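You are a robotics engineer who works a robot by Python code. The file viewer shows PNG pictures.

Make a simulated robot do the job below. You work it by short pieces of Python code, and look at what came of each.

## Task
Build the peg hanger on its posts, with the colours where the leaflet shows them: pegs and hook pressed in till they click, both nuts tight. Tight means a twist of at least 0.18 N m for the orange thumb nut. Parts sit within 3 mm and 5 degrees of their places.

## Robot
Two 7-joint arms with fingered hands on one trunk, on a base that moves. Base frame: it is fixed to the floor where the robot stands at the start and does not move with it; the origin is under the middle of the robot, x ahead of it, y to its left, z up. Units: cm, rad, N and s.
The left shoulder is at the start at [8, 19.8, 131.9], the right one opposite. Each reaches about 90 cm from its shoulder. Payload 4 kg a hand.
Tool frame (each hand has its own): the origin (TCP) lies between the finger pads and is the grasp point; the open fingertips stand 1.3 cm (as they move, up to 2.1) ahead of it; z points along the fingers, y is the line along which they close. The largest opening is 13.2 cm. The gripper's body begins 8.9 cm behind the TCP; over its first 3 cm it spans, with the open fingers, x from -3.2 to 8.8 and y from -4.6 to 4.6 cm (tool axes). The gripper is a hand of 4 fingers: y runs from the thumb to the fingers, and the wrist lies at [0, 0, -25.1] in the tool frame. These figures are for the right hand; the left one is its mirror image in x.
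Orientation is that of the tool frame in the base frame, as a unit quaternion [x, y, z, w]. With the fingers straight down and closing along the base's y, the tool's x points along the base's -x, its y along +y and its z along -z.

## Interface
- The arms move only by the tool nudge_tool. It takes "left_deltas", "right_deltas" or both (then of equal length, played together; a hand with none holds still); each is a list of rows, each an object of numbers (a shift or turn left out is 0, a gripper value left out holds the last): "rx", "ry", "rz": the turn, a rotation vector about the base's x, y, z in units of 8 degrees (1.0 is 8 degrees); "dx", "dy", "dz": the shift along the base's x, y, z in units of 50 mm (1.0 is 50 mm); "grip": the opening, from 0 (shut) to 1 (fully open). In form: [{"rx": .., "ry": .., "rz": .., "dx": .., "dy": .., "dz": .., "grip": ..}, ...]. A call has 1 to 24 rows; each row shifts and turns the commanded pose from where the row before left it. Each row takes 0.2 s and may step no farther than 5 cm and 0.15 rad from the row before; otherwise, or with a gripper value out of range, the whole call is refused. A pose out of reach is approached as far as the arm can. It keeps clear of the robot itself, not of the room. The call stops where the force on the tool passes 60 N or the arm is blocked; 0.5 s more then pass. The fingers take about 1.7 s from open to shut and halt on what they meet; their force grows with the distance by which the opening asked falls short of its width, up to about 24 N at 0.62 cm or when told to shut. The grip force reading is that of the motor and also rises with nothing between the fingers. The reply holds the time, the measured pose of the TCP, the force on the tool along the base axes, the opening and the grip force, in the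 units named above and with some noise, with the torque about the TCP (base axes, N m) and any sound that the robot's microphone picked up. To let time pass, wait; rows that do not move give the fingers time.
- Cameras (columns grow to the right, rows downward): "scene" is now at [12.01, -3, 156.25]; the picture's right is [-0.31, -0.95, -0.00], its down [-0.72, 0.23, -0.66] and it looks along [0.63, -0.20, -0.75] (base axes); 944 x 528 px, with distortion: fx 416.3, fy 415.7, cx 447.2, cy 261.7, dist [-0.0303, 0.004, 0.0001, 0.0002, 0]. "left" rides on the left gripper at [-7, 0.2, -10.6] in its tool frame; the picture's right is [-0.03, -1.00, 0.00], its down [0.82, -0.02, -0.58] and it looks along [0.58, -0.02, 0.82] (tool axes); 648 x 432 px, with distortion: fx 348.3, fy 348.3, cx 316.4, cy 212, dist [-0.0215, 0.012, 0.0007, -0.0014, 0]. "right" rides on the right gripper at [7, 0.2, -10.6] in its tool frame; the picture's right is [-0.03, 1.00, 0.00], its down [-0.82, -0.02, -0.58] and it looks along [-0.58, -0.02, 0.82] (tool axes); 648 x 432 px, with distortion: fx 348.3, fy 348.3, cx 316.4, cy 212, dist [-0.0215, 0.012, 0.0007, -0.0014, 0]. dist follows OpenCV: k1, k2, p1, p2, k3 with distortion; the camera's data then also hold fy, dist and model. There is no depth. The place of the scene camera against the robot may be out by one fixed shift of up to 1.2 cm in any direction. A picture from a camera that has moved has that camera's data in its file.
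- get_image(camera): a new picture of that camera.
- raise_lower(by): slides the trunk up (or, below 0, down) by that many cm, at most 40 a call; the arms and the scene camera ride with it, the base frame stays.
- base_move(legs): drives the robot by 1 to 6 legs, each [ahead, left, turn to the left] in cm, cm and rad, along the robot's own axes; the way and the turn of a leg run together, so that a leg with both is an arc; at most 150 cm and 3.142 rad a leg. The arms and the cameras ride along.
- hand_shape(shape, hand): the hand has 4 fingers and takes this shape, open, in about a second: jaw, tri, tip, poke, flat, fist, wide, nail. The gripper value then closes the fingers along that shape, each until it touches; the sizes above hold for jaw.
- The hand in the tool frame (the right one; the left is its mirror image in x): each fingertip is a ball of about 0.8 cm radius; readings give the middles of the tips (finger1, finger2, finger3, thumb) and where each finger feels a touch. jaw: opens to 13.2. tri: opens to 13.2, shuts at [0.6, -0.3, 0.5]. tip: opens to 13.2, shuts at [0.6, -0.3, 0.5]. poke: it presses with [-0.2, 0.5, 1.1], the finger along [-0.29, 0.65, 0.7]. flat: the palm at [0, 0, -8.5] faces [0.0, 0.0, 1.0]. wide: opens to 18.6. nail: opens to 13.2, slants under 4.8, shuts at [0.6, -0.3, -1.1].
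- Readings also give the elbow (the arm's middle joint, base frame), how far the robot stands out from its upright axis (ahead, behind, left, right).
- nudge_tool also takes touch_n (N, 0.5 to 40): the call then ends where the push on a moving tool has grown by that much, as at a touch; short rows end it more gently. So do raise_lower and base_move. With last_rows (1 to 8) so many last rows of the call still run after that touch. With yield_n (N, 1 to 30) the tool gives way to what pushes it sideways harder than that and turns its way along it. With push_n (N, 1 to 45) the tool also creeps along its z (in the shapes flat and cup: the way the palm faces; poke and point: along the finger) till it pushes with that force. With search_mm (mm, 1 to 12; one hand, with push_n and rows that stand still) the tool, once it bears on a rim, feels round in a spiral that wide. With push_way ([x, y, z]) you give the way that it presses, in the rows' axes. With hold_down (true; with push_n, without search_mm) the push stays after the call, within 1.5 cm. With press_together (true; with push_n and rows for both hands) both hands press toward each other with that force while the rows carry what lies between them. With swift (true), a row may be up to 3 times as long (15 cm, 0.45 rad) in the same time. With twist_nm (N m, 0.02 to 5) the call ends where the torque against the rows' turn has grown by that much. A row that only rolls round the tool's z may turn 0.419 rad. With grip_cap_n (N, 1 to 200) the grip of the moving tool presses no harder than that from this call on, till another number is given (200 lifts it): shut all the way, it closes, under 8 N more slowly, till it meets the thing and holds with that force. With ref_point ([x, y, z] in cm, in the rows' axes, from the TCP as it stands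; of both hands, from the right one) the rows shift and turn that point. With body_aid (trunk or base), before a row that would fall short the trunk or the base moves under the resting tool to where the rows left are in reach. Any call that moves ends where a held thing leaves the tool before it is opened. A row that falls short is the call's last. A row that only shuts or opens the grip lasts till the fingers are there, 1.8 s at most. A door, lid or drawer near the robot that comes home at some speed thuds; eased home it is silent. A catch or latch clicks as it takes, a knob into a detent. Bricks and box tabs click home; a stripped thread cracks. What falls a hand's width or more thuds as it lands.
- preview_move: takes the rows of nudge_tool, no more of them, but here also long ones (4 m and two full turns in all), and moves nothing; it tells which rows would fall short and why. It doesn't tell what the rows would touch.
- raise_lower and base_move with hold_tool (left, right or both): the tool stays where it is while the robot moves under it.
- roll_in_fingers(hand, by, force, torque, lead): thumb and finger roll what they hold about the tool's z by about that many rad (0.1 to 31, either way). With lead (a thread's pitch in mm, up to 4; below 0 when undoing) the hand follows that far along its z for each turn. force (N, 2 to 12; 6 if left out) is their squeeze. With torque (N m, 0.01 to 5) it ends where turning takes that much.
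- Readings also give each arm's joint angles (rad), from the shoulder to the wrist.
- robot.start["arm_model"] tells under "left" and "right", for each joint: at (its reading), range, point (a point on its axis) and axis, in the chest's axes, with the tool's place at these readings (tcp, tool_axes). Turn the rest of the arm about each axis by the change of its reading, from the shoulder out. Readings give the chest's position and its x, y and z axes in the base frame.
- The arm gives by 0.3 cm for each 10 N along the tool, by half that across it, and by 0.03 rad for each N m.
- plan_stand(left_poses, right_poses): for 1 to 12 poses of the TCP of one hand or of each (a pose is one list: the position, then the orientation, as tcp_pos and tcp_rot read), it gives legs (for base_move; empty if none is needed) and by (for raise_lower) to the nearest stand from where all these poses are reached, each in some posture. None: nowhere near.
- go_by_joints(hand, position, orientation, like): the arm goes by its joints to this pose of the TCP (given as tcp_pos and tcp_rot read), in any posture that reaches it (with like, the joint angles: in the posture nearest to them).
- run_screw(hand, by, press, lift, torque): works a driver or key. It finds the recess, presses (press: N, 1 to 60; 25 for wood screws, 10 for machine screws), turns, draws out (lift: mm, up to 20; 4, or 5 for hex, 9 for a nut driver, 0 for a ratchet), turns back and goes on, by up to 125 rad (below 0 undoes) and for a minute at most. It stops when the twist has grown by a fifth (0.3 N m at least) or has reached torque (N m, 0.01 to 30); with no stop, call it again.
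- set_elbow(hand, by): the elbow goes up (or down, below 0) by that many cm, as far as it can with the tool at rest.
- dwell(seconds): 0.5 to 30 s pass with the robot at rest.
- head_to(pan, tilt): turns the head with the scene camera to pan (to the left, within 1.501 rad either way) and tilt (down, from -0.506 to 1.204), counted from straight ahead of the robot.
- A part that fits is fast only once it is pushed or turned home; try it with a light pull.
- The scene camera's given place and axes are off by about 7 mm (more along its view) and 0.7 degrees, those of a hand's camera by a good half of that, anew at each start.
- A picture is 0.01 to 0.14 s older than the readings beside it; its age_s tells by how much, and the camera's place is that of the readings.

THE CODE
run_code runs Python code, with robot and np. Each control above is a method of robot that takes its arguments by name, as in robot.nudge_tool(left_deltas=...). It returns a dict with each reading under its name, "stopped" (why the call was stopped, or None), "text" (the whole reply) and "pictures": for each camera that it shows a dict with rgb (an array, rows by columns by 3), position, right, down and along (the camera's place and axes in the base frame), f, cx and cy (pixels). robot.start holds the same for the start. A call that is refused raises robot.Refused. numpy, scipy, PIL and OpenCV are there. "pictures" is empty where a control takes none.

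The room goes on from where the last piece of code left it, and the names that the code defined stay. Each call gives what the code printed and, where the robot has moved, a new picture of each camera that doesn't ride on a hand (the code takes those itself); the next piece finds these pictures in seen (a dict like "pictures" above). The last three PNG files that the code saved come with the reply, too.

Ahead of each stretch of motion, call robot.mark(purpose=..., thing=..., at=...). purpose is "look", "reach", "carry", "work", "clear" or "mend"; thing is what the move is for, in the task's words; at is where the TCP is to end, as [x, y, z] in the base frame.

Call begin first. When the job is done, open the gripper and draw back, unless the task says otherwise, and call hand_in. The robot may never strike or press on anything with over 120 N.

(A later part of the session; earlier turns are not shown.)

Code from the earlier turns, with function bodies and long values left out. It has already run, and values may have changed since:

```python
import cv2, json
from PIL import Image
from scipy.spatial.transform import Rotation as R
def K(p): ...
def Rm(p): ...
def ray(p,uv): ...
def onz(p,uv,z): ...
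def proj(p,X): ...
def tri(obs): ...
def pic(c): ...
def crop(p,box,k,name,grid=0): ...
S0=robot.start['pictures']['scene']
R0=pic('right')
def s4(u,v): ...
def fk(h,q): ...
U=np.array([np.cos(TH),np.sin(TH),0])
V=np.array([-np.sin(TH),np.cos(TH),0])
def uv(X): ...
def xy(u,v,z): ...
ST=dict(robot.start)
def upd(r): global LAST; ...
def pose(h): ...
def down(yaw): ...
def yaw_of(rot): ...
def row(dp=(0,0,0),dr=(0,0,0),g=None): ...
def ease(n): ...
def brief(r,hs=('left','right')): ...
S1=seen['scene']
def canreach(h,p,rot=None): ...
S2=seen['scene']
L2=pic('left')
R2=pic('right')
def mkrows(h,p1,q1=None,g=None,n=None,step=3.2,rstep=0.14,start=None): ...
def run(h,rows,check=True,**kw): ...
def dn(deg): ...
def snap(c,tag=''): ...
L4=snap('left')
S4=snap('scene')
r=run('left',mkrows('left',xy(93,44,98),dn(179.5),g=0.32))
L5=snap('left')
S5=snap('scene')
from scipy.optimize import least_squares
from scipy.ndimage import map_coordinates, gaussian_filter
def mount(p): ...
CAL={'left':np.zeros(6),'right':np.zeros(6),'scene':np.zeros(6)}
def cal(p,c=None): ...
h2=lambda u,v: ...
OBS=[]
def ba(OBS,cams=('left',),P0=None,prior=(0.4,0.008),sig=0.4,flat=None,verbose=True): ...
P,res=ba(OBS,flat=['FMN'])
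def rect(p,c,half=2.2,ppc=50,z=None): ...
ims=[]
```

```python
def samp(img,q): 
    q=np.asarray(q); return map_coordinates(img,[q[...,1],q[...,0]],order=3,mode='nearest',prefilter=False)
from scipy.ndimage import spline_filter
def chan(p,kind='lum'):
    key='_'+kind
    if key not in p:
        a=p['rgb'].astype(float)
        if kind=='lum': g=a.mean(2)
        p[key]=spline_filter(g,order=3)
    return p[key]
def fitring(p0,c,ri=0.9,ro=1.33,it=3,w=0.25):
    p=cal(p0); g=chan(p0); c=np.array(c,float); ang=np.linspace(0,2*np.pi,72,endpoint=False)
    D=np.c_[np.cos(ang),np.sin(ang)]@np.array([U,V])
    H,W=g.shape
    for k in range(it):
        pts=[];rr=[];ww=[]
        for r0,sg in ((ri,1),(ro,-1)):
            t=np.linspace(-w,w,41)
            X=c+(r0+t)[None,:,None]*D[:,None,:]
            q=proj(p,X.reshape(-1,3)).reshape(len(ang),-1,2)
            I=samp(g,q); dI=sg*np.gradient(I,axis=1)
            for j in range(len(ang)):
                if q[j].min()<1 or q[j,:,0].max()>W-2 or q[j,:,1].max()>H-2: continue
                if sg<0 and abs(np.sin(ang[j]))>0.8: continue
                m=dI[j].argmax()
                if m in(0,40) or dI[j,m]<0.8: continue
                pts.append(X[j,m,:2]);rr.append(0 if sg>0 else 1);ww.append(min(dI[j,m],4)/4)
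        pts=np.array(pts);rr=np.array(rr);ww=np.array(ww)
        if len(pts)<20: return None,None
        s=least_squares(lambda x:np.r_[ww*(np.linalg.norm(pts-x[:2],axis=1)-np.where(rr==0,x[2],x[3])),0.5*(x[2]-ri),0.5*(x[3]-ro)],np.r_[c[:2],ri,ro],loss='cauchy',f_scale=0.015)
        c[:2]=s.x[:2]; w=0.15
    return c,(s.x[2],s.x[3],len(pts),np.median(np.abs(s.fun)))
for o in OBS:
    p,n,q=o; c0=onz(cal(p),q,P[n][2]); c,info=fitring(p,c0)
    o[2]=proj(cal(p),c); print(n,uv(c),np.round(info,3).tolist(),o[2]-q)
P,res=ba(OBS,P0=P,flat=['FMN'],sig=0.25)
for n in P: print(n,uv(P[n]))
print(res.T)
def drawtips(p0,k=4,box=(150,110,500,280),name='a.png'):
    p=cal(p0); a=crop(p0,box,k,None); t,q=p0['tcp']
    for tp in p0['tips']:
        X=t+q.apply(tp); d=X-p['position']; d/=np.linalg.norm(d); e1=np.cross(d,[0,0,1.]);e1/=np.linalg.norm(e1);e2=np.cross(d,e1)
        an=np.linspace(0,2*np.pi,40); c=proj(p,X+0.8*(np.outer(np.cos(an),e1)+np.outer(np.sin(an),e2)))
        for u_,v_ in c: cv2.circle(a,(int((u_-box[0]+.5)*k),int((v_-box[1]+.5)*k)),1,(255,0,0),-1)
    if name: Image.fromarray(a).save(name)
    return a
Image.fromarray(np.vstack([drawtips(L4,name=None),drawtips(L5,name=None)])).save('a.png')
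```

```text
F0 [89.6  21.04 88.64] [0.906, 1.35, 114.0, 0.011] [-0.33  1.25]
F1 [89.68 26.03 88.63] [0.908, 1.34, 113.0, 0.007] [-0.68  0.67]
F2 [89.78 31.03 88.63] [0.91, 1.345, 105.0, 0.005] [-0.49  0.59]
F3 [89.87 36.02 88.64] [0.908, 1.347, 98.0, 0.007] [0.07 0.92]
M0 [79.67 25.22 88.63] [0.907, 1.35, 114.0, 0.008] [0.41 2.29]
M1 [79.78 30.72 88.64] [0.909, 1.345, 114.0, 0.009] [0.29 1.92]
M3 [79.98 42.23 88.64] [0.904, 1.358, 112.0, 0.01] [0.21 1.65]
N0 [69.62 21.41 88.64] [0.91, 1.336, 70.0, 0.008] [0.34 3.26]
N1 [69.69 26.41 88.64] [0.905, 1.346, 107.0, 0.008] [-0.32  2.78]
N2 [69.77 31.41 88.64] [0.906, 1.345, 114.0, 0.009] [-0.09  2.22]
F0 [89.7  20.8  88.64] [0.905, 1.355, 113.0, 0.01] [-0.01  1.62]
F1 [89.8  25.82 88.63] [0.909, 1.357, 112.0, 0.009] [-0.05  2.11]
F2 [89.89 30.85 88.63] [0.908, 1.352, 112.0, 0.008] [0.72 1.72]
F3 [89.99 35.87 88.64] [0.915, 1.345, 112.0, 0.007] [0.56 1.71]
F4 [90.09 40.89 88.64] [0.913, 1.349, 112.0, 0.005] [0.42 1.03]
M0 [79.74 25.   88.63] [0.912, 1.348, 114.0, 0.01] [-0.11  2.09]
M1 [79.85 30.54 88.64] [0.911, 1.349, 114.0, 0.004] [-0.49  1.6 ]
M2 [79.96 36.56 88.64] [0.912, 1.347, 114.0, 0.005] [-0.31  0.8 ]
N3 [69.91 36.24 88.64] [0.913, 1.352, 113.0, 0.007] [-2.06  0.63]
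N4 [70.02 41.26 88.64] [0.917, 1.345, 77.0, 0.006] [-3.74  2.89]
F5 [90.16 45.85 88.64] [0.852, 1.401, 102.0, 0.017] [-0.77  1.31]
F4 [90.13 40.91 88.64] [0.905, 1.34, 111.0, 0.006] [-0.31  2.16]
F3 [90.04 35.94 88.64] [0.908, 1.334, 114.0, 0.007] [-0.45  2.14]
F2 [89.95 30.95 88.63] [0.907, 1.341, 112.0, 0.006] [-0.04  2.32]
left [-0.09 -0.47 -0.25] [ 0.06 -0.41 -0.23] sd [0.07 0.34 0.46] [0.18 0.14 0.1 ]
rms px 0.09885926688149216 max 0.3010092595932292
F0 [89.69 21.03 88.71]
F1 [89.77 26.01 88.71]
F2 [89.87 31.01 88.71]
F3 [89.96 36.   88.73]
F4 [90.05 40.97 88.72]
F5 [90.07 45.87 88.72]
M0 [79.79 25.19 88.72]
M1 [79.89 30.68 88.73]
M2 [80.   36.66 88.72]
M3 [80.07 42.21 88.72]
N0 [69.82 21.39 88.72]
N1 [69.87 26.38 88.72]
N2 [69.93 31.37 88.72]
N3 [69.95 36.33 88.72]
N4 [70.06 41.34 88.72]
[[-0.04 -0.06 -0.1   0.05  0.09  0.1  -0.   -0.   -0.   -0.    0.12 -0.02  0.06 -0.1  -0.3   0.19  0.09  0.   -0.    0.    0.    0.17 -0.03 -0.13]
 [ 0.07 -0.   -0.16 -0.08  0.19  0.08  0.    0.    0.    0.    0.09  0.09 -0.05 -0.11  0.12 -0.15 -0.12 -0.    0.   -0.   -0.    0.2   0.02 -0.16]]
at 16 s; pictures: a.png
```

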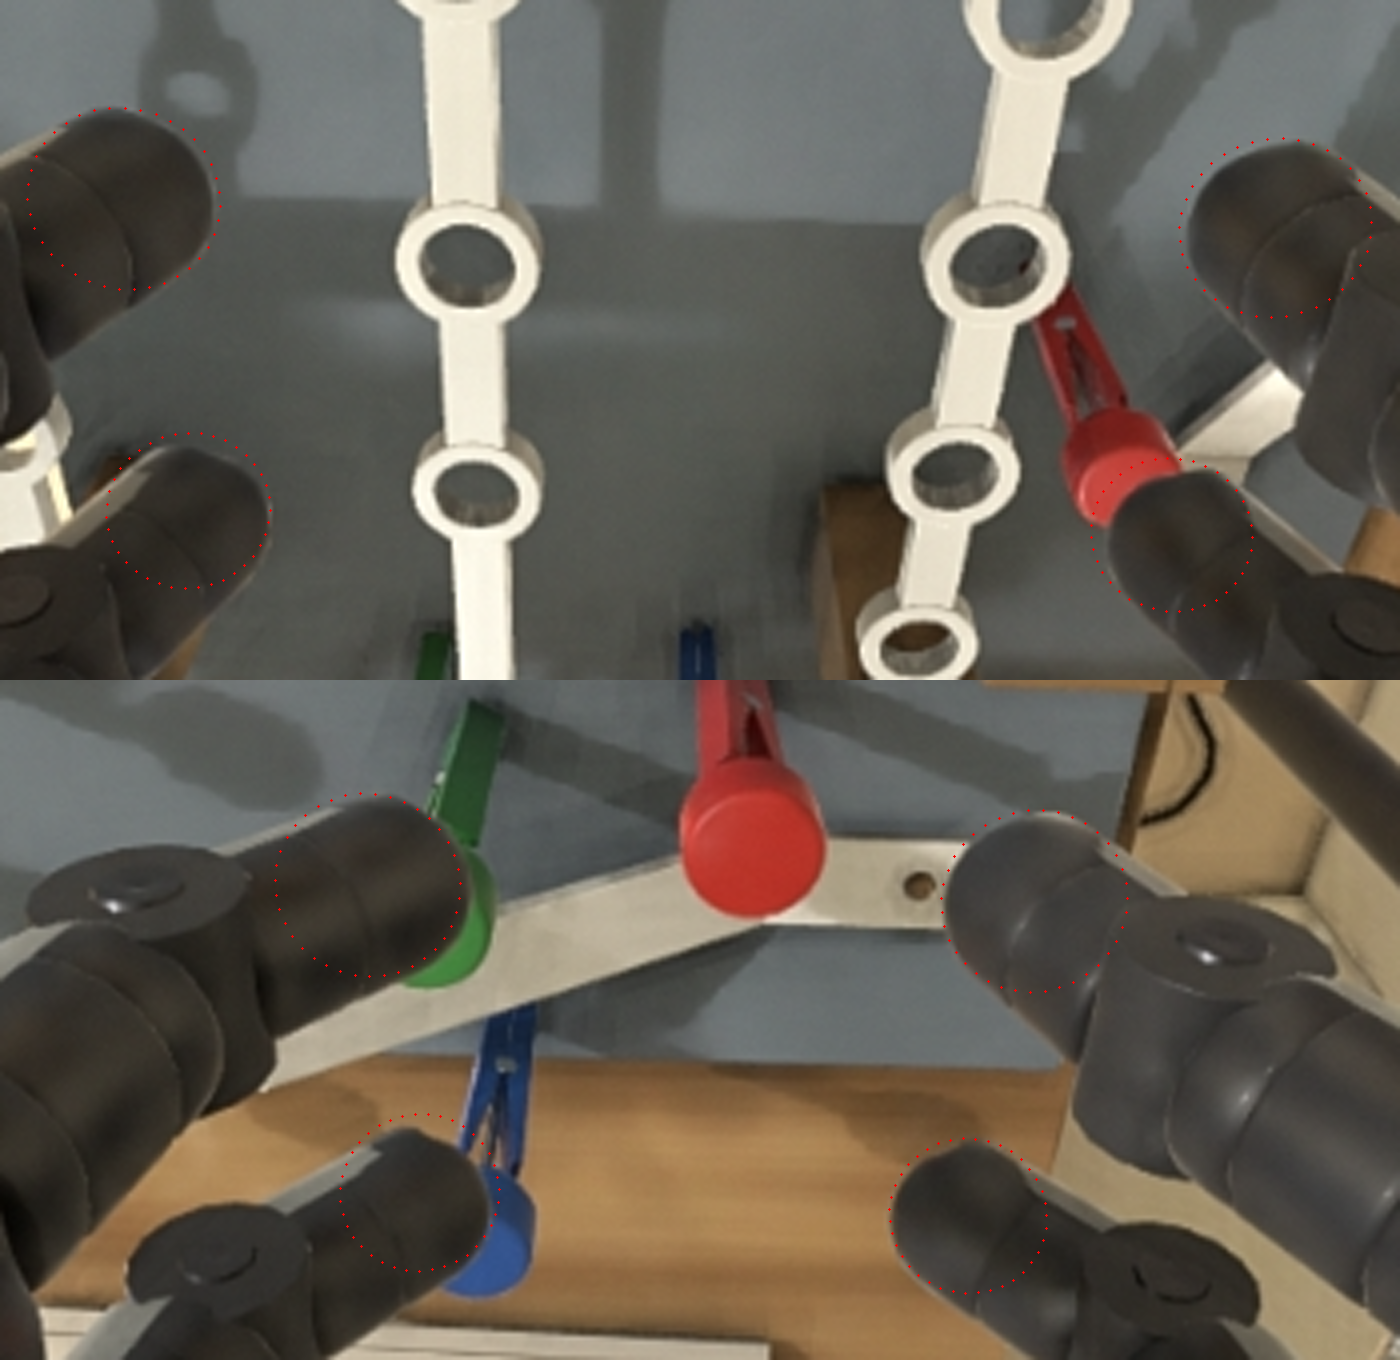

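```python
a=crop(L5,(0,70,120,160),6,None,10);b=crop(L4,(528,0,648,90),6,None,10)
c=crop(L4,(160,260,280,350),6,None,10);d=crop(L4,(160,342,280,432),6,None,10)
Image.fromarray(np.vstack([np.hstack([a,b]),np.hstack([c,d])])).save('a.png')
a=crop(L5,(240,90,380,280),5,None,10);b=crop(L2,(370,55,520,245),5,None,10)
Image.fromarray(np.hstack([a,b])).save('b.png')
Image.fromarray(crop(np.ascontiguousarray(L5['rgb'][::-1,::-1]),(300,0,450,165),7,None)).save('c.png')
```

```text
at 16 s; pictures: a.png, b.png, c.png
```

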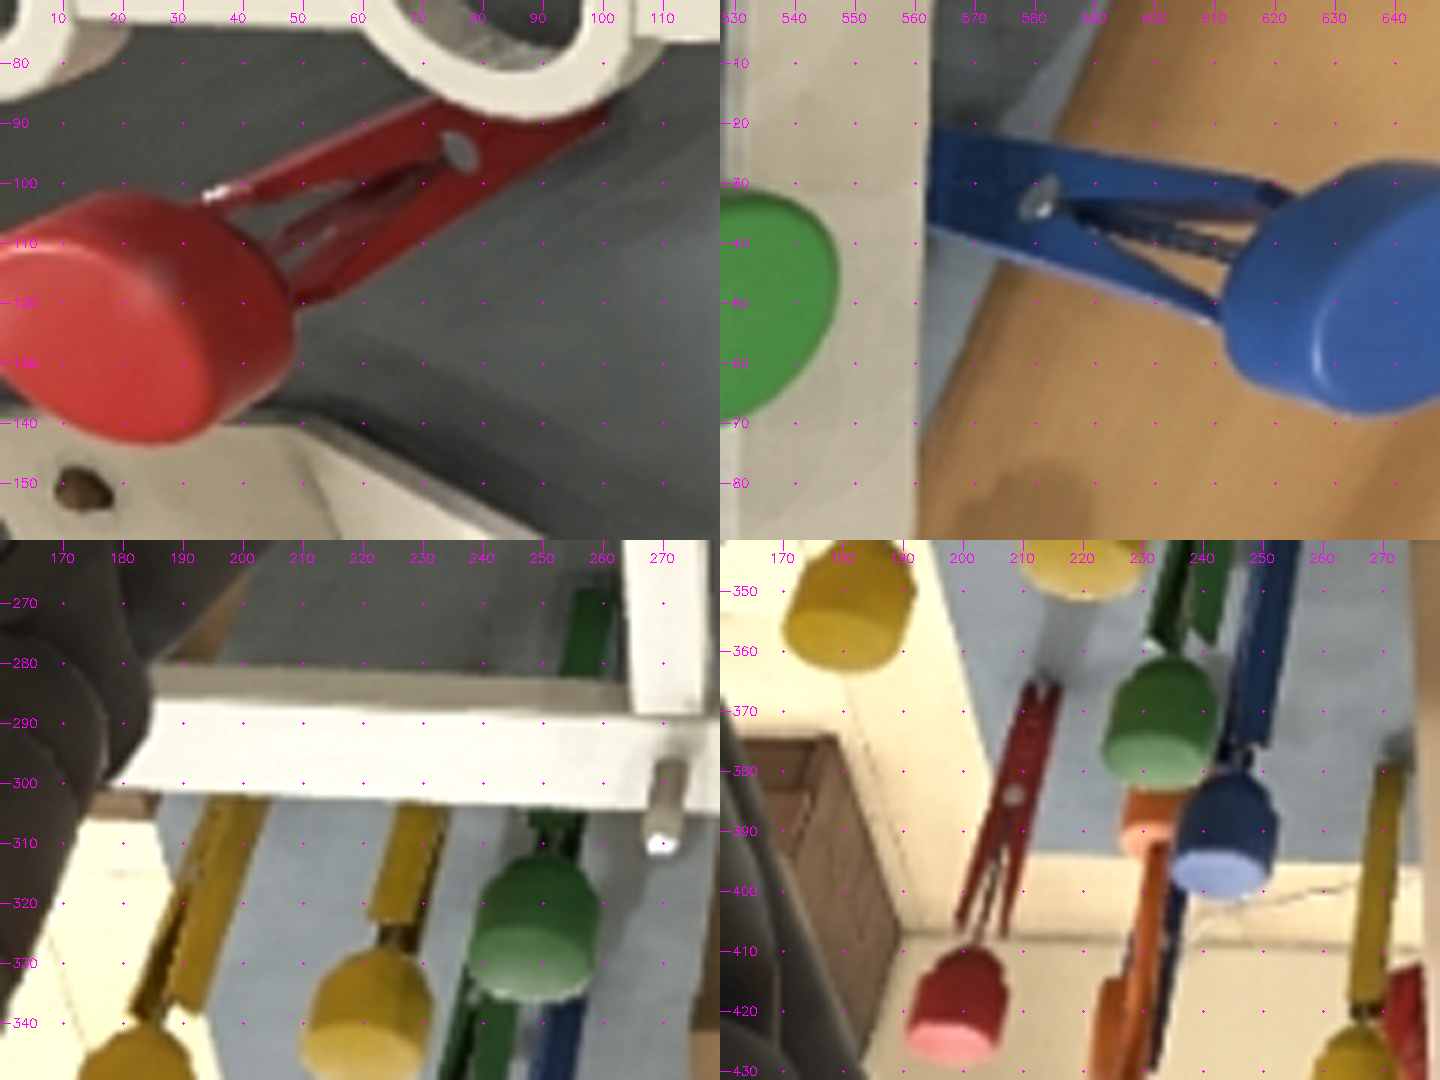

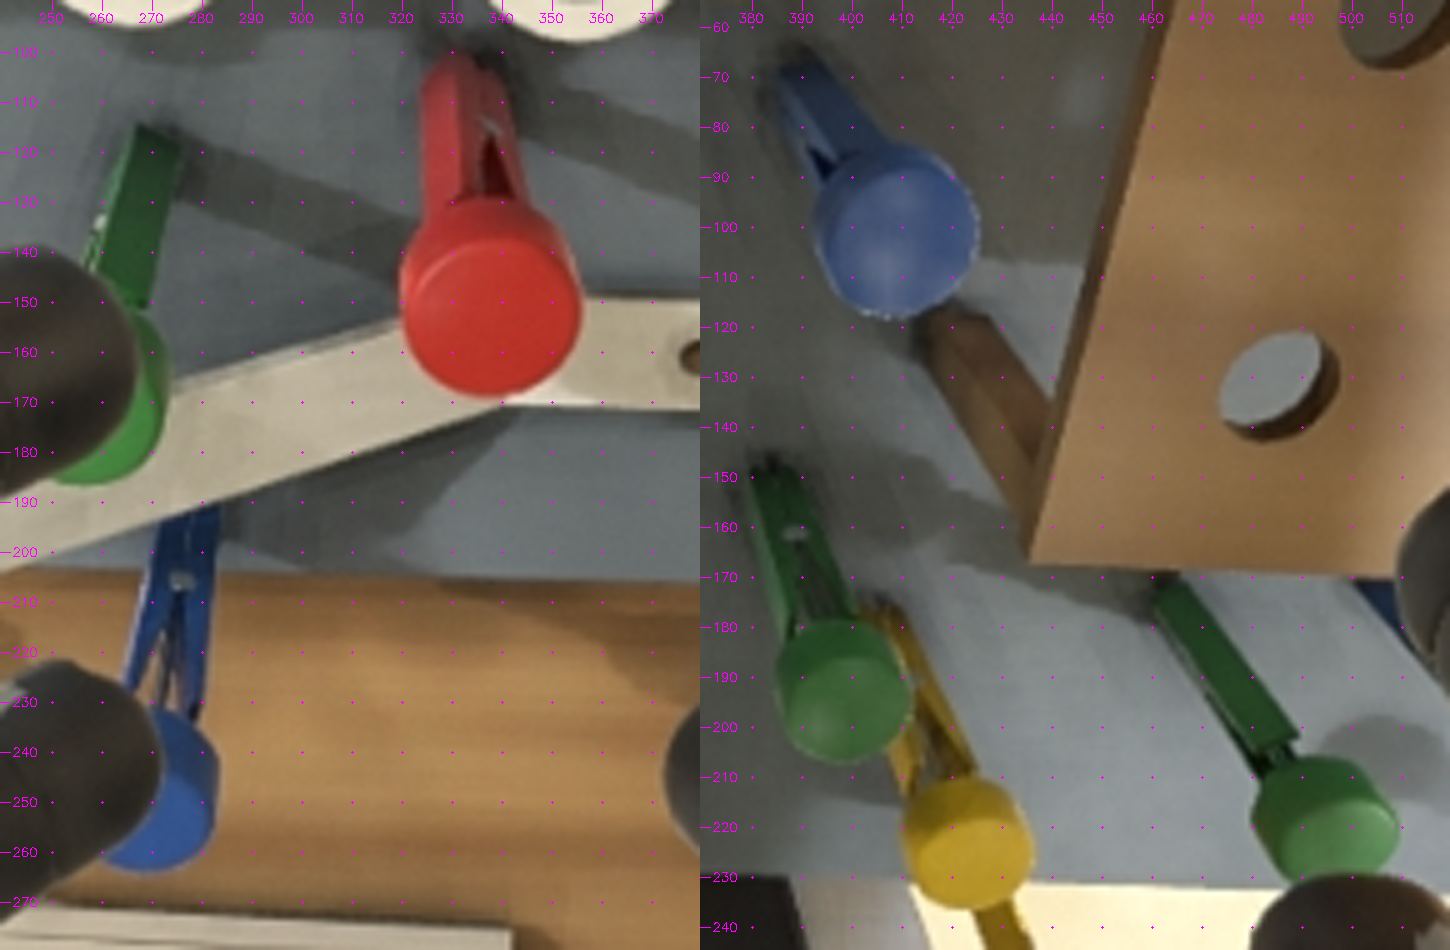

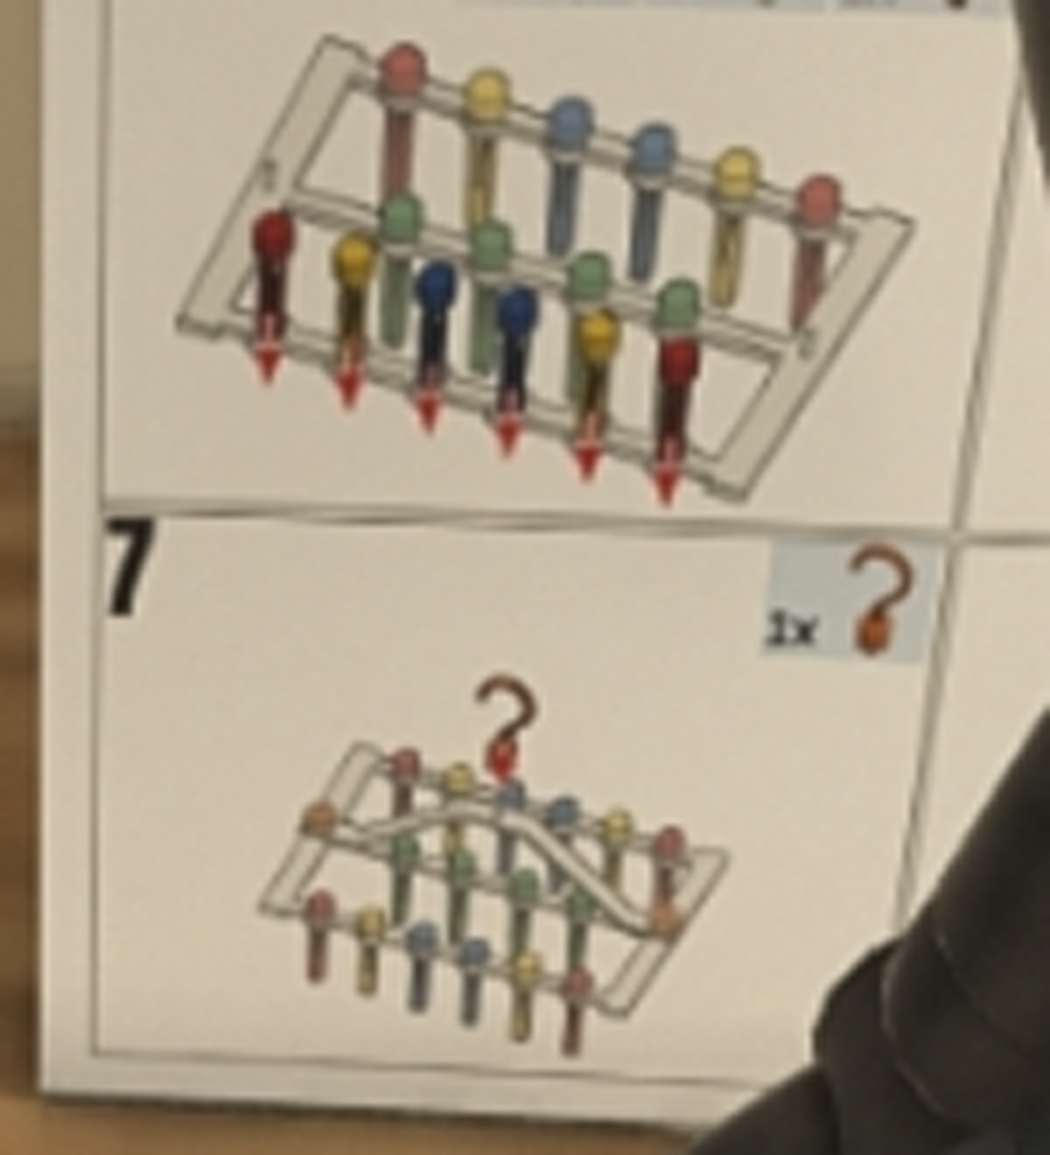

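```python
def rgbs(p,q):
    if '_rgb' not in p: p['_rgb']=[spline_filter(p['rgb'][...,i].astype(float),order=3) for i in range(3)]
    return np.stack([samp(g,q) for g in p['_rgb']],-1)
def iscol(c,col):
    c=np.clip(np.asarray(c,float),0,255); r,g,b=c[...,0],c[...,1],c[...,2]
    if col=='r': return (r>1.7*g)&(r>1.7*b)&(r>45)&(g<1.6*b+12)
    if col=='g': return (g>1.22*r)&(g>1.22*b)&(g>25)
    if col=='b': return (b>1.45*r)&(b>1.18*g)&(b>35)
    if col=='y': return (r>2.1*b)&(g>1.7*b)&(g>0.66*r)&(r>55)
    if col=='o': return (r>1.45*g)&(r>2.3*b)&(g>1.25*b)&(r>70)
def cylsup(p,top,r,h,axis,nrm):
    # support points of the cylinder's outline for image directions nrm
    axis=np.array(axis,float);axis/=np.linalg.norm(axis);e1=np.cross(axis,V if abs(axis@V)<.9 else U);e1/=np.linalg.norm(e1);e2=np.cross(axis,e1)
    an=np.linspace(0,2*np.pi,90,endpoint=False);C=np.outer(np.cos(an),e1)+np.outer(np.sin(an),e2)
    bv=0.1
    X=np.vstack([top+(r-bv)*C,top+r*C-bv*axis,top+r*C-(h-bv)*axis,top+(r-bv)*C-h*axis]); q=proj(p,X)
    if nrm is None: return q
    d=nrm@q.T; return d.max(1),q[d.argmax(1)]
def outline(q,n=70):
    hull=cv2.convexHull(q.astype(np.float32))[:,0].astype(float); hull=np.vstack([hull,hull[:1]])
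    s=np.r_[0,np.cumsum(np.linalg.norm(np.diff(hull,axis=0),axis=1))]; t=np.linspace(0,s[-1],n,endpoint=False)
    f=lambda t:np.c_[np.interp(t%s[-1],s,hull[:,0]),np.interp(t%s[-1],s,hull[:,1])]
    pts=f(t);tg=f(t+.7)-f(t-.7);nr=np.c_[tg[:,1],-tg[:,0]];nr/=np.linalg.norm(nr,axis=1)[:,None]
    if ((pts-pts.mean(0))*nr).sum()<0: nr=-nr
    return pts,nr
def edges(p0,pts,nr,col,w):
    t=np.arange(-w-2.5,w+2.51,.25);Q=pts[:,None]+t[None,:,None]*nr[:,None];C=rgbs(p0,Q);m=iscol(C,col);H,W=p0['rgb'].shape[:2];out=[]
    for j in range(len(pts)):
        if Q[j].min()<0 or Q[j,:,0].max()>W-1 or Q[j,:,1].max()>H-1: continue
        if not m[j,:5].all(): continue
        k=np.argmin(m[j]) if not m[j].all() else None
        if k is None or k<8 or k>len(t)-9: continue
        ci=C[j,max(k-11,0):k-6].mean(0);co=C[j,k+5:k+9].mean(0)
        if iscol(co,col): continue
        if p0['cam']!='scene' and fingermask(p0)[int(round(min(Q[j,k+7,1],H-1))),int(round(min(Q[j,k+7,0],W-1)))]: continue
        dd=co-ci
        if np.linalg.norm(dd)<20: continue
        a=(C[j]-ci)@dd/(dd@dd); lo=max(k-8,0); idx=np.where((a[lo:k+7]<.5)&(a[lo+1:k+8]>=.5))[0]
        if not len(idx): continue
        i=lo+idx[0]; tt=t[i]+.25*(.5-a[i])/(a[i+1]-a[i]); out.append(np.r_[pts[j]+tt*nr[j],nr[j]])
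    return np.array(out).reshape(-1,4)
def fingermask(p0):
    if '_fm' not in p0:
        p=cal(p0);t,q=p0['tcp'];M=np.zeros(p0['rgb'].shape[:2],np.uint8)
        for tp in p0['tips']:
            s=np.sign(tp[1]); tp=np.array([np.sign(tp[0])*1.8,tp[1],.5])
            for a in np.linspace(0,1,14):
                b=tp+a*np.array([0,s*min(3.6,9.0-abs(tp[1])),-4.0]); X=t+q.apply(b); d=(X-p['position'])@np.array(p['along'])
                cv2.circle(M,tuple(int(v) for v in proj(p,X)),int((0.88+.35*a)*p['f']/d),1,-1)
        p0['_fm']=M
    return p0['_fm']
HR,HH=1.1,1.6
def fithead(ps,top,col,free='xyz',r=None,h=None,axis=(0,0,1.),ws=(6,3,2)):
    x=np.r_[top,r or HR,h or HH]; idx=['xyzrh'.index(c) for c in free]; cs=[cal(p) for p in ps]
    for w in ws:
        E=[]
        for p0,p in zip(ps,cs):
            pts,nr=outline(cylsup(p,x[:3],x[3],x[4],axis,None)); E.append(edges(p0,pts,nr,col,w if p0['cam']!='scene' else max(w/2,1.5)))
        if sum(len(e) for e in E)<12: return None,[len(e) for e in E]
        def f(y):
            z=x.copy();z[idx]=y
            return np.concatenate([cylsup(p,z[:3],z[3],z[4],axis,e[:,2:])[0]-(e[:,:2]*e[:,2:]).sum(1) for p,e in zip(cs,E) if len(e)])
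        s=least_squares(f,x[idx],loss='cauchy',f_scale=0.5,diff_step=None,x_scale=0.1);x[idx]=s.x
    return x,([len(e) for e in E],round(float(np.median(np.abs(s.fun))),2))
def seed(p,q,z=89.): return onz(cal(p),h2(*q),z)
for n,ps,q in (('r2',[L5,L4],(40,247)),('g1',[L4,L5],(1054,102)),('b2',[L2,L4],(819,203)),('g2',[L2,L4],(797,389)),('y2',[L2,L4],(847,450)),('y3',[L2,L4],(880,527)),('g3',[L2,L4],(991,438))):
    q2=dict(r2=(862,464),g1=(515,343),b2=(650,657),g2=(497,662),y2=(440,690),y3=(361,713),g3=(465,756))[n]
    X,e=tri([(cal(ps[0]),h2(*q)),(cal(ps[1]),h2(*q2))])
    x,info=fithead(ps,X,n[0],'xyzrh',ws=(6,4,3,2)); print(n,uv(X),uv(x[:3]),x[3:],info)
```

```text
r2 [94.55 23.57 85.7 ] [93.53 25.72 88.63] [1.11 1.52] ([48, 36], 0.26)
g1 [97.41 39.66 86.63] [95.54 40.14 90.31] [1.04 1.3 ] ([61, 26], 0.19)
b2 [85.12 12.35 88.49] [85.07 12.3  88.72] [1.07 1.68] ([61, 68], 0.29)
g2 [77.04 11.95 88.72] [76.82 11.85 88.57] [1.09 1.49] ([58, 58], 0.29)
y2 [73.58  9.02 88.51] [73.44  8.92 88.56] [1.08 1.46] ([57, 68], 0.24)
y3 [68.56  6.27 88.33] [68.43  6.22 88.53] [1.11 1.42] ([64, 67], 0.22)
g3 [74.33  2.44 88.53] [74.12  2.24 88.34] [1.12 1.22] ([45, 66], 0.41)
at 16 s; pictures: none, as the robot has not moved
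```

```python
HR,HH,ZH=1.09,1.5,88.57
PEG={}
for n,ps,q in (('r2',[L5,L4],(40,247)),('r1',[L5],(676,303)),('g1',[L4,L5],(1054,102)),('b1',[L4,L5],(1288,96)),('b2',[L2,L4],(819,203)),('g2',[L2,L4],(797,389)),('y2',[L2,L4],(847,450)),('y3',[L2,L4],(880,527)),('g3',[L2,L4],(991,438)),('b3',[L4],(487,792)),('r3',[L4],(398,847))):
    x,info=fithead(ps,seed(ps[0],q,ZH),n[0],'xy',ws=(6,4,3,2)); PEG[n]=x[:3]; print(n,uv(x[:3]),info,[uv(fithead([p],x[:3],n[0],'xy',ws=(3,2))[0][:3])[:2] for p in ps])
def overlay(p0,items,box,k=4):
    p=cal(p0);a=crop(p0,box,k,None);x0=max(int(box[0]),0);y0=max(int(box[1]),0)
    for X,colr in items:
        for u_,v_ in np.atleast_2d(proj(p,X)): cv2.circle(a,(int(round((u_-x0+.5)*k-.5)),int(round((v_-y0+.5)*k-.5))),1,colr,-1)
    return a
def circ(c,r,n=36):
    an=np.linspace(0,2*np.pi,n,endpoint=False);return np.array(c)+r*(np.outer(np.cos(an),U)+np.outer(np.sin(an),V))
Z=np.array([0,0,1.])
def pegitems(t,L=9.6): return [(circ(t,HR),(255,0,255)),(circ(t-HH*Z,HR,12),(255,0,255)),(t-np.outer(np.arange(3,12.1,1),Z),(255,255,255)),(circ(t-L*Z,.55,12),(0,255,255))]
it=sum([pegitems(t) for t in PEG.values()],[])
Image.fromarray(np.hstack([overlay(L5,it,(240,90,380,280),5),overlay(L2,it,(370,55,520,245),5)])).save('a.png')
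Image.fromarray(np.vstack([overlay(L4,it,(420,0,648,90),6),overlay(L4,it,(150,250,378,432),6)])).save('b.png')
```

```text
r2 [93.55 25.68 88.57] ([48, 36], 0.41) [array([93.57, 25.67]), array([93.5 , 25.73])]
r1 [95.05 45.15 88.57] ([59], 0.32) [array([95.05, 45.15])]
g1 [96.52 39.83 88.57] ([61, 26], 0.38) [array([96.53, 39.84]), array([96.5 , 39.84])]
b1 [103.56  40.22  88.57] ([40, 37], 0.28) [array([103.58,  40.23]), array([103.56,  40.2 ])]
b2 [85.06 12.27 88.57] ([60, 69], 0.47) [array([85.06, 12.3 ]), array([85.06, 12.11])]
g2 [76.82 11.85 88.57] ([59, 56], 0.3) [array([76.83, 11.85]), array([76.81, 11.8 ])]
y2 [73.44  8.92 88.57] ([57, 68], 0.25) [array([73.46,  8.93]), array([73.41,  8.86])]
y3 [68.44  6.22 88.57] ([64, 67], 0.34) [array([68.47,  6.24]), array([68.26,  5.85])]
g3 [74.11  2.24 88.57] ([45, 68], 0.46) [array([74.13,  2.25]), array([74.08,  2.24])]
b3 [74.98 -2.3  88.57] ([42], 0.45) [array([74.98, -2.3 ])]
r3 [ 67.68 -10.63  88.57] ([53], 0.35) [array([ 67.68, -10.63])]
at 16 s; pictures: a.png, b.png
```

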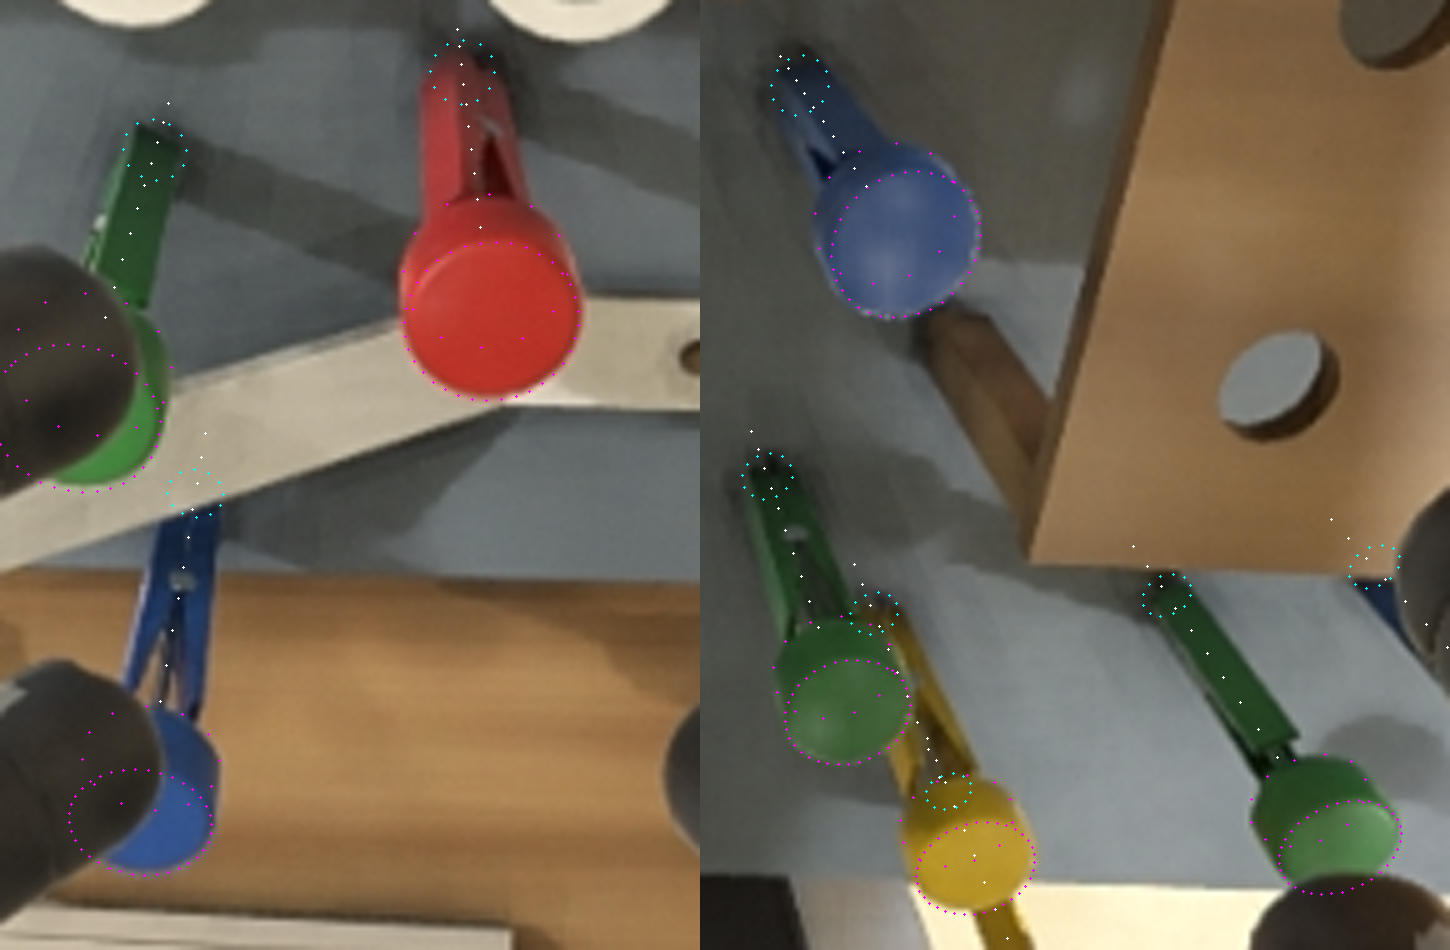

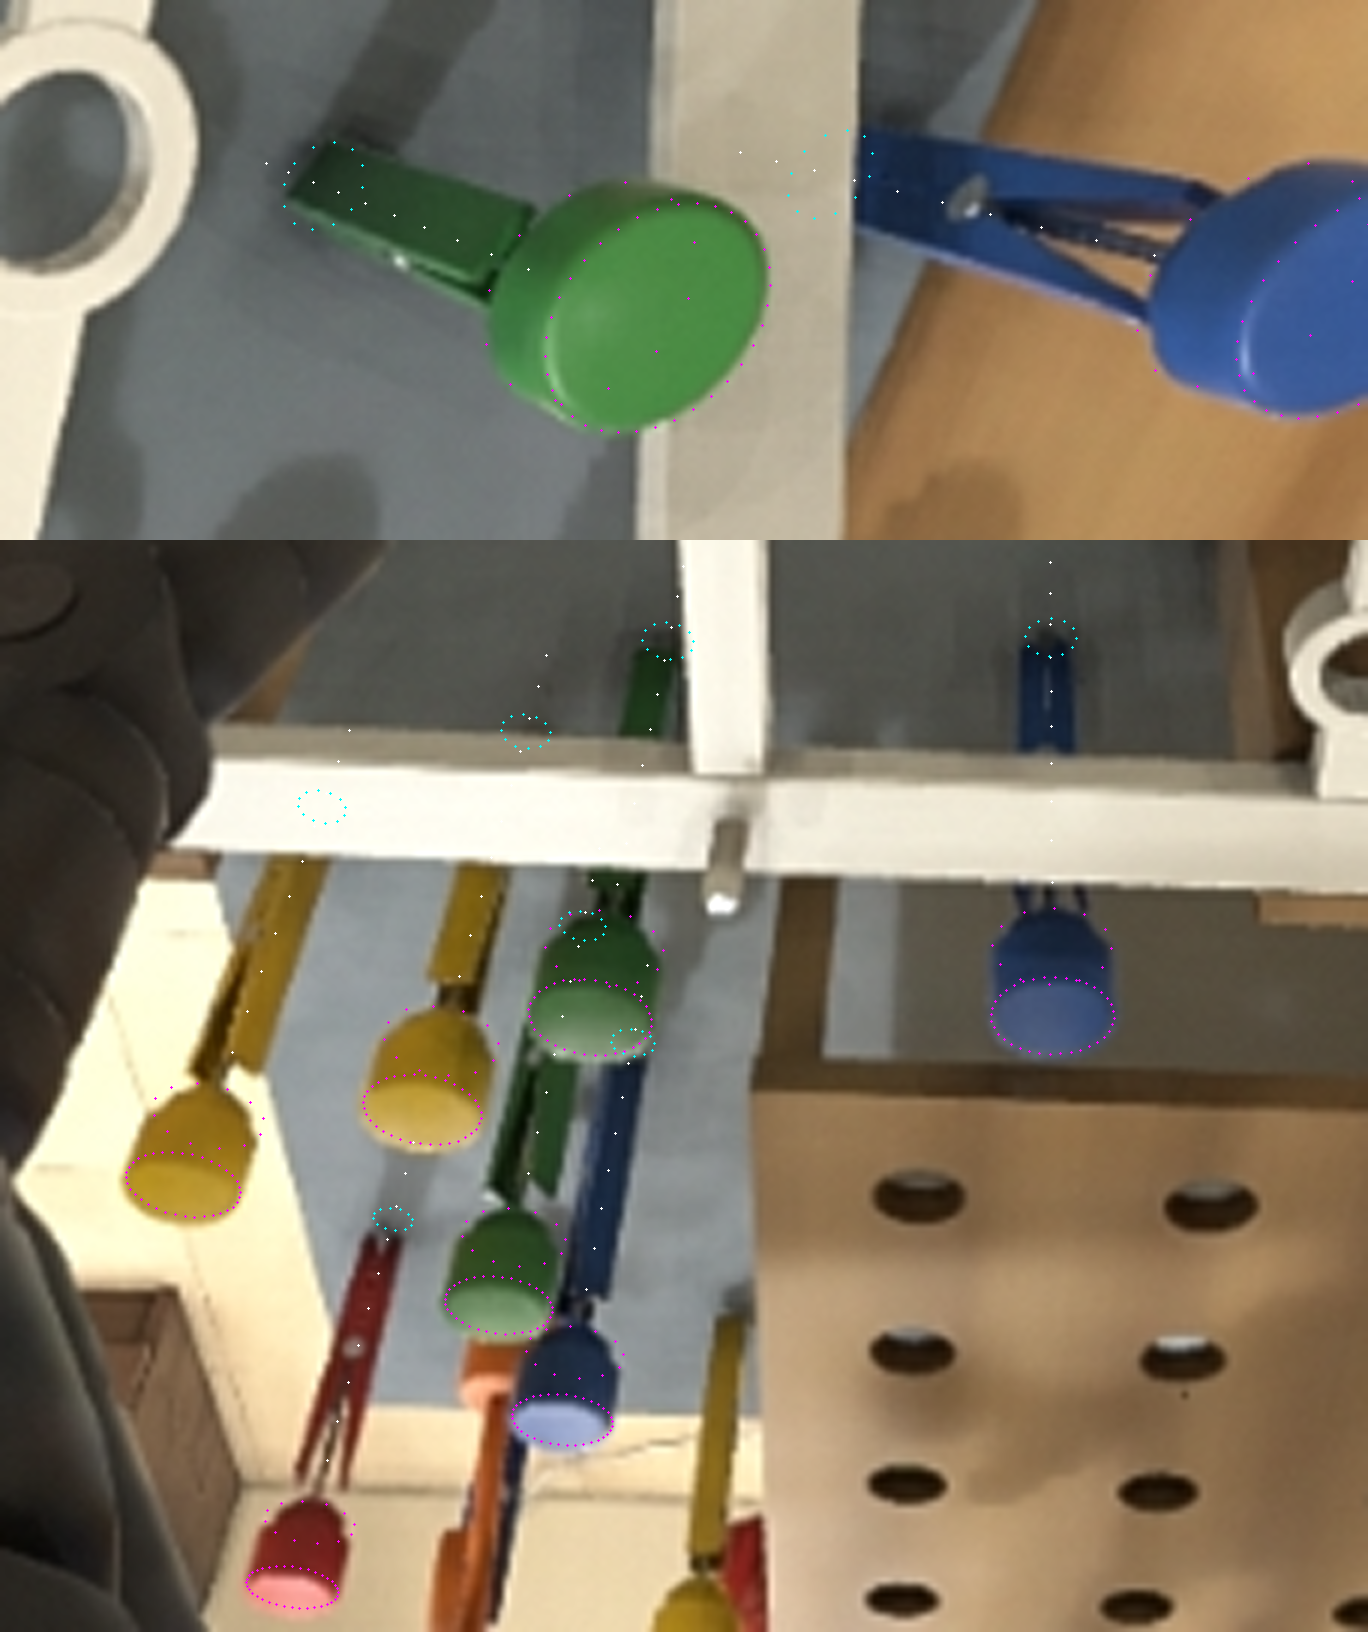

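```python
NR,NH=0.85,2.0
def cylsup(p,top,r,h,axis,nrm):
    axis=np.array(axis,float);axis/=np.linalg.norm(axis);e1=np.cross(axis,V if abs(axis@V)<.9 else U);e1/=np.linalg.norm(e1);e2=np.cross(axis,e1)
    an=np.linspace(0,2*np.pi,72,endpoint=False);C=np.outer(np.cos(an),e1)+np.outer(np.sin(an),e2)
    bv=0.08
    X=[top+(r-bv)*C,top+r*C-bv*axis,top+r*C-(h-bv)*axis,top+(r-bv)*C-h*axis]
    if NH: X.append(top+NR*C-NH*axis)
    q=proj(p,np.vstack(X))
    if nrm is None: return q
    d=nrm@q.T; return d.max(1),q[d.argmax(1)]
for NR,NH in ((.8,1.9),(.85,2.0),(.8,2.2)):
  print(NR,NH)
  for n,ps in (('r2',[L5,L4]),('b2',[L2,L4]),('g2',[L2,L4]),('y2',[L2,L4]),('y3',[L2,L4]),('g3',[L2,L4])):
    x,info=fithead(ps,PEG[n],n[0],'xyzrh',h=1.25,ws=(3,2)); print(n,uv(x[:3]),x[3:],info)
```

```text
0.8 1.9
r2 [93.54 25.69 88.58] [1.11 1.43] ([49, 39], 0.22)
b2 [85.08 12.33 88.73] [1.09 1.46] ([60, 69], 0.35)
g2 [76.84 11.86 88.6 ] [1.09 1.3 ] ([61, 56], 0.36)
y2 [73.44  8.92 88.57] [1.08 1.39] ([56, 67], 0.29)
y3 [68.43  6.22 88.54] [1.11 1.29] ([65, 63], 0.3)
g3 [74.13  2.26 88.58] [1.12 1.26] ([44, 67], 0.45)
0.85 2.0
r2 [93.69 25.38 88.25] [1.12 1.46] ([49, 38], 0.32)
b2 [85.08 12.31 88.72] [1.08 1.57] ([61, 69], 0.42)
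g2 [76.83 11.86 88.56] [1.09 1.13] ([59, 54], 0.28)
y2 [73.44  8.92 88.54] [1.08 1.22] ([58, 57], 0.27)
y3 [68.42  6.22 88.76] [1.11 1.47] ([67, 67], 0.26)
g3 [74.14  2.27 88.8 ] [1.12 1.4 ] ([44, 57], 0.43)
0.8 2.2
r2 [93.65 25.47 88.33] [1.13 1.39] ([43, 39], 0.32)
b2 [85.09 12.34 88.72] [1.09 1.46] ([62, 58], 0.38)
g2 [76.83 11.86 88.55] [1.1  1.02] ([60, 44], 0.26)
y2 [73.44  8.92 88.53] [1.09 1.22] ([58, 54], 0.26)
y3 [68.42  6.21 88.53] [1.11 1.18] ([66, 52], 0.33)
g3 [74.09  2.23 88.55] [1.12 1.14] ([44, 53], 0.64)
at 16 s; pictures: none, as the robot has not moved
```

```python
NR,NH,HR,HH,ZH=.8,1.9,1.1,1.35,88.6
for n,ps in dict(r2=[L5,L4],r1=[L5],g1=[L4,L5],b1=[L4,L5],b2=[L2],g2=[L2,L4],y2=[L2,L4],y3=[L2,L4],g3=[L2,L4],b3=[L4],r3=[L4]).items():
    PEG[n]=fithead(ps,np.r_[PEG[n][:2],ZH],n[0],'xy',ws=(3,2))[0][:3]
# frame model
LOC={}
for i in range(6): LOC['F%d'%i]=(10,-12.5+5*i);LOC['N%d'%i]=(-10,-12.5+5*i)
for i,v in enumerate((-8.5,-3,3,8.5)): LOC['M%d'%i]=(0,v)
def fpt(FR,a,b,dz=0): c,s=np.cos(FR[3]),np.sin(FR[3]); return xy(FR[0]+c*a-s*b,FR[1]+s*a+c*b,FR[2]+dz)
s=least_squares(lambda x:np.concatenate([fpt(x,x[4]*LOC[n][0],x[4]*LOC[n][1])-P[n] for n in P]),[80,33.7,88.7,0,1]);FR=s.x[:4];print(s.x.tolist(),np.abs(s.fun).max())
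HOLE={n:fpt(FR,*LOC[n]) for n in LOC}
def fitcam(c,obs,sig=.3):
    def f(x): return np.r_[np.concatenate([(proj(cal(p,x),X)-q)/sig for p,X,q in obs]),x[:3]/.7,x[3:]/.012]
    s=least_squares(f,CAL[c],loss='soft_l1');CAL[c]=s.x;print(c,s.x[:3],np.degrees(s.x[3:]),'rms',np.sqrt(np.mean((s.fun[:-6]*sig)**2)))
obs=[(S5,HOLE[n],q) for n,q in dict(F0=(402,253),F1=(377,249),F2=(353,245.5),F3=(329,242),F4=(306,239),M0=(370,296),M1=(342,292),M2=(313,288),N0=(378,351),N1=(351,347),N2=(324,342.5),N3=(298,338)).items()]
obs+=[(S5,PEG[n],q) for n,q in dict(b2=(442.3,279),g2=(438.5,320),y2=(451.7,340),y3=(463.5,369.5),g3=(490,340.7),b3=(515.7,339),r3=(562.5,388)).items()]
obs+=[(S0,PEG[n],s4(*q)) for n,q in dict(b2=(715,668),g2=(712,765),y2=(760,808),y3=(806,878),g3=(882,799),b3=(963,787),r3=(1122,886),r1=(216,567),g1=(303,552),b1=(322,487),r2=(512,578)).items()]
fitcam('scene',obs,1)
SO=[]
for p in (S5,S0,S1):
    for n,X in PEG.items():
        x,info=fithead([p],X,n[0],'xy',ws=(4,3))
        if x is not None and info[0][0]>30: SO.append((p,X,proj(cal(p),x[:3])))
    for n,X in HOLE.items():
        if p is S5 and n in('F5','M3','N4','N5') or p is not S5 and n in('N5',): continue
        c,info=fitring(p,X,w=.35)
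        if c is not None: SO.append((p,X,proj(cal(p),c)))
print(len(SO));fitcam('scene',SO)
for n,q in dict(y1=(397,197),g4=(595,311),y4=(585,337),b4=(607,376),r4=(603,235)).items():
    x,info=fithead([S5],onz(cal(S5),q,ZH),n[0],'xy',ws=(6,4,3));x,info=fithead([S5,S0],x[:3],n[0],'xy',ws=(4,3));PEG[n]=x[:3];print(n,uv(x[:3]),info)
it=[(circ(t,HR,20),(255,0,255)) for t in PEG.values()]+[(circ(t,.9,16),(255,0,0)) for t in HOLE.values()]
Image.fromarray(overlay(S5,it,(260,170,630,420),4)).save('a.png')
crop(S5,(180,0,720,130),2.8,'b.png',20);crop(S1,(200,0,560,100),4,'c.png',10)
```

```text
[79.93436325464272, 33.67153318792738, 88.71999111320127, -0.01696061808114814, 0.996608918905456] 0.07310606268540631
scene [ 0.65 -0.11 -1.36] [-0.64  0.03  0.69] rms 0.6214218153810295
75
scene [ 0.81  0.61 -0.74] [-0.21 -0.09  0.61] rms 0.41679867285303585
y1 [102.84  24.63  88.6 ] ([20, 49], 0.14)
g4 [ 82.41 -16.46  88.6 ] ([65, 67], 0.12)
y4 [ 77.07 -14.53  88.6 ] ([52, 55], 0.13)
b4 [ 70.54 -18.17  88.6 ] ([64, 66], 0.13)
r4 [ 99.08 -18.46  88.6 ] ([62, 63], 0.1)
at 16 s; pictures: a.png, b.png, c.png
```

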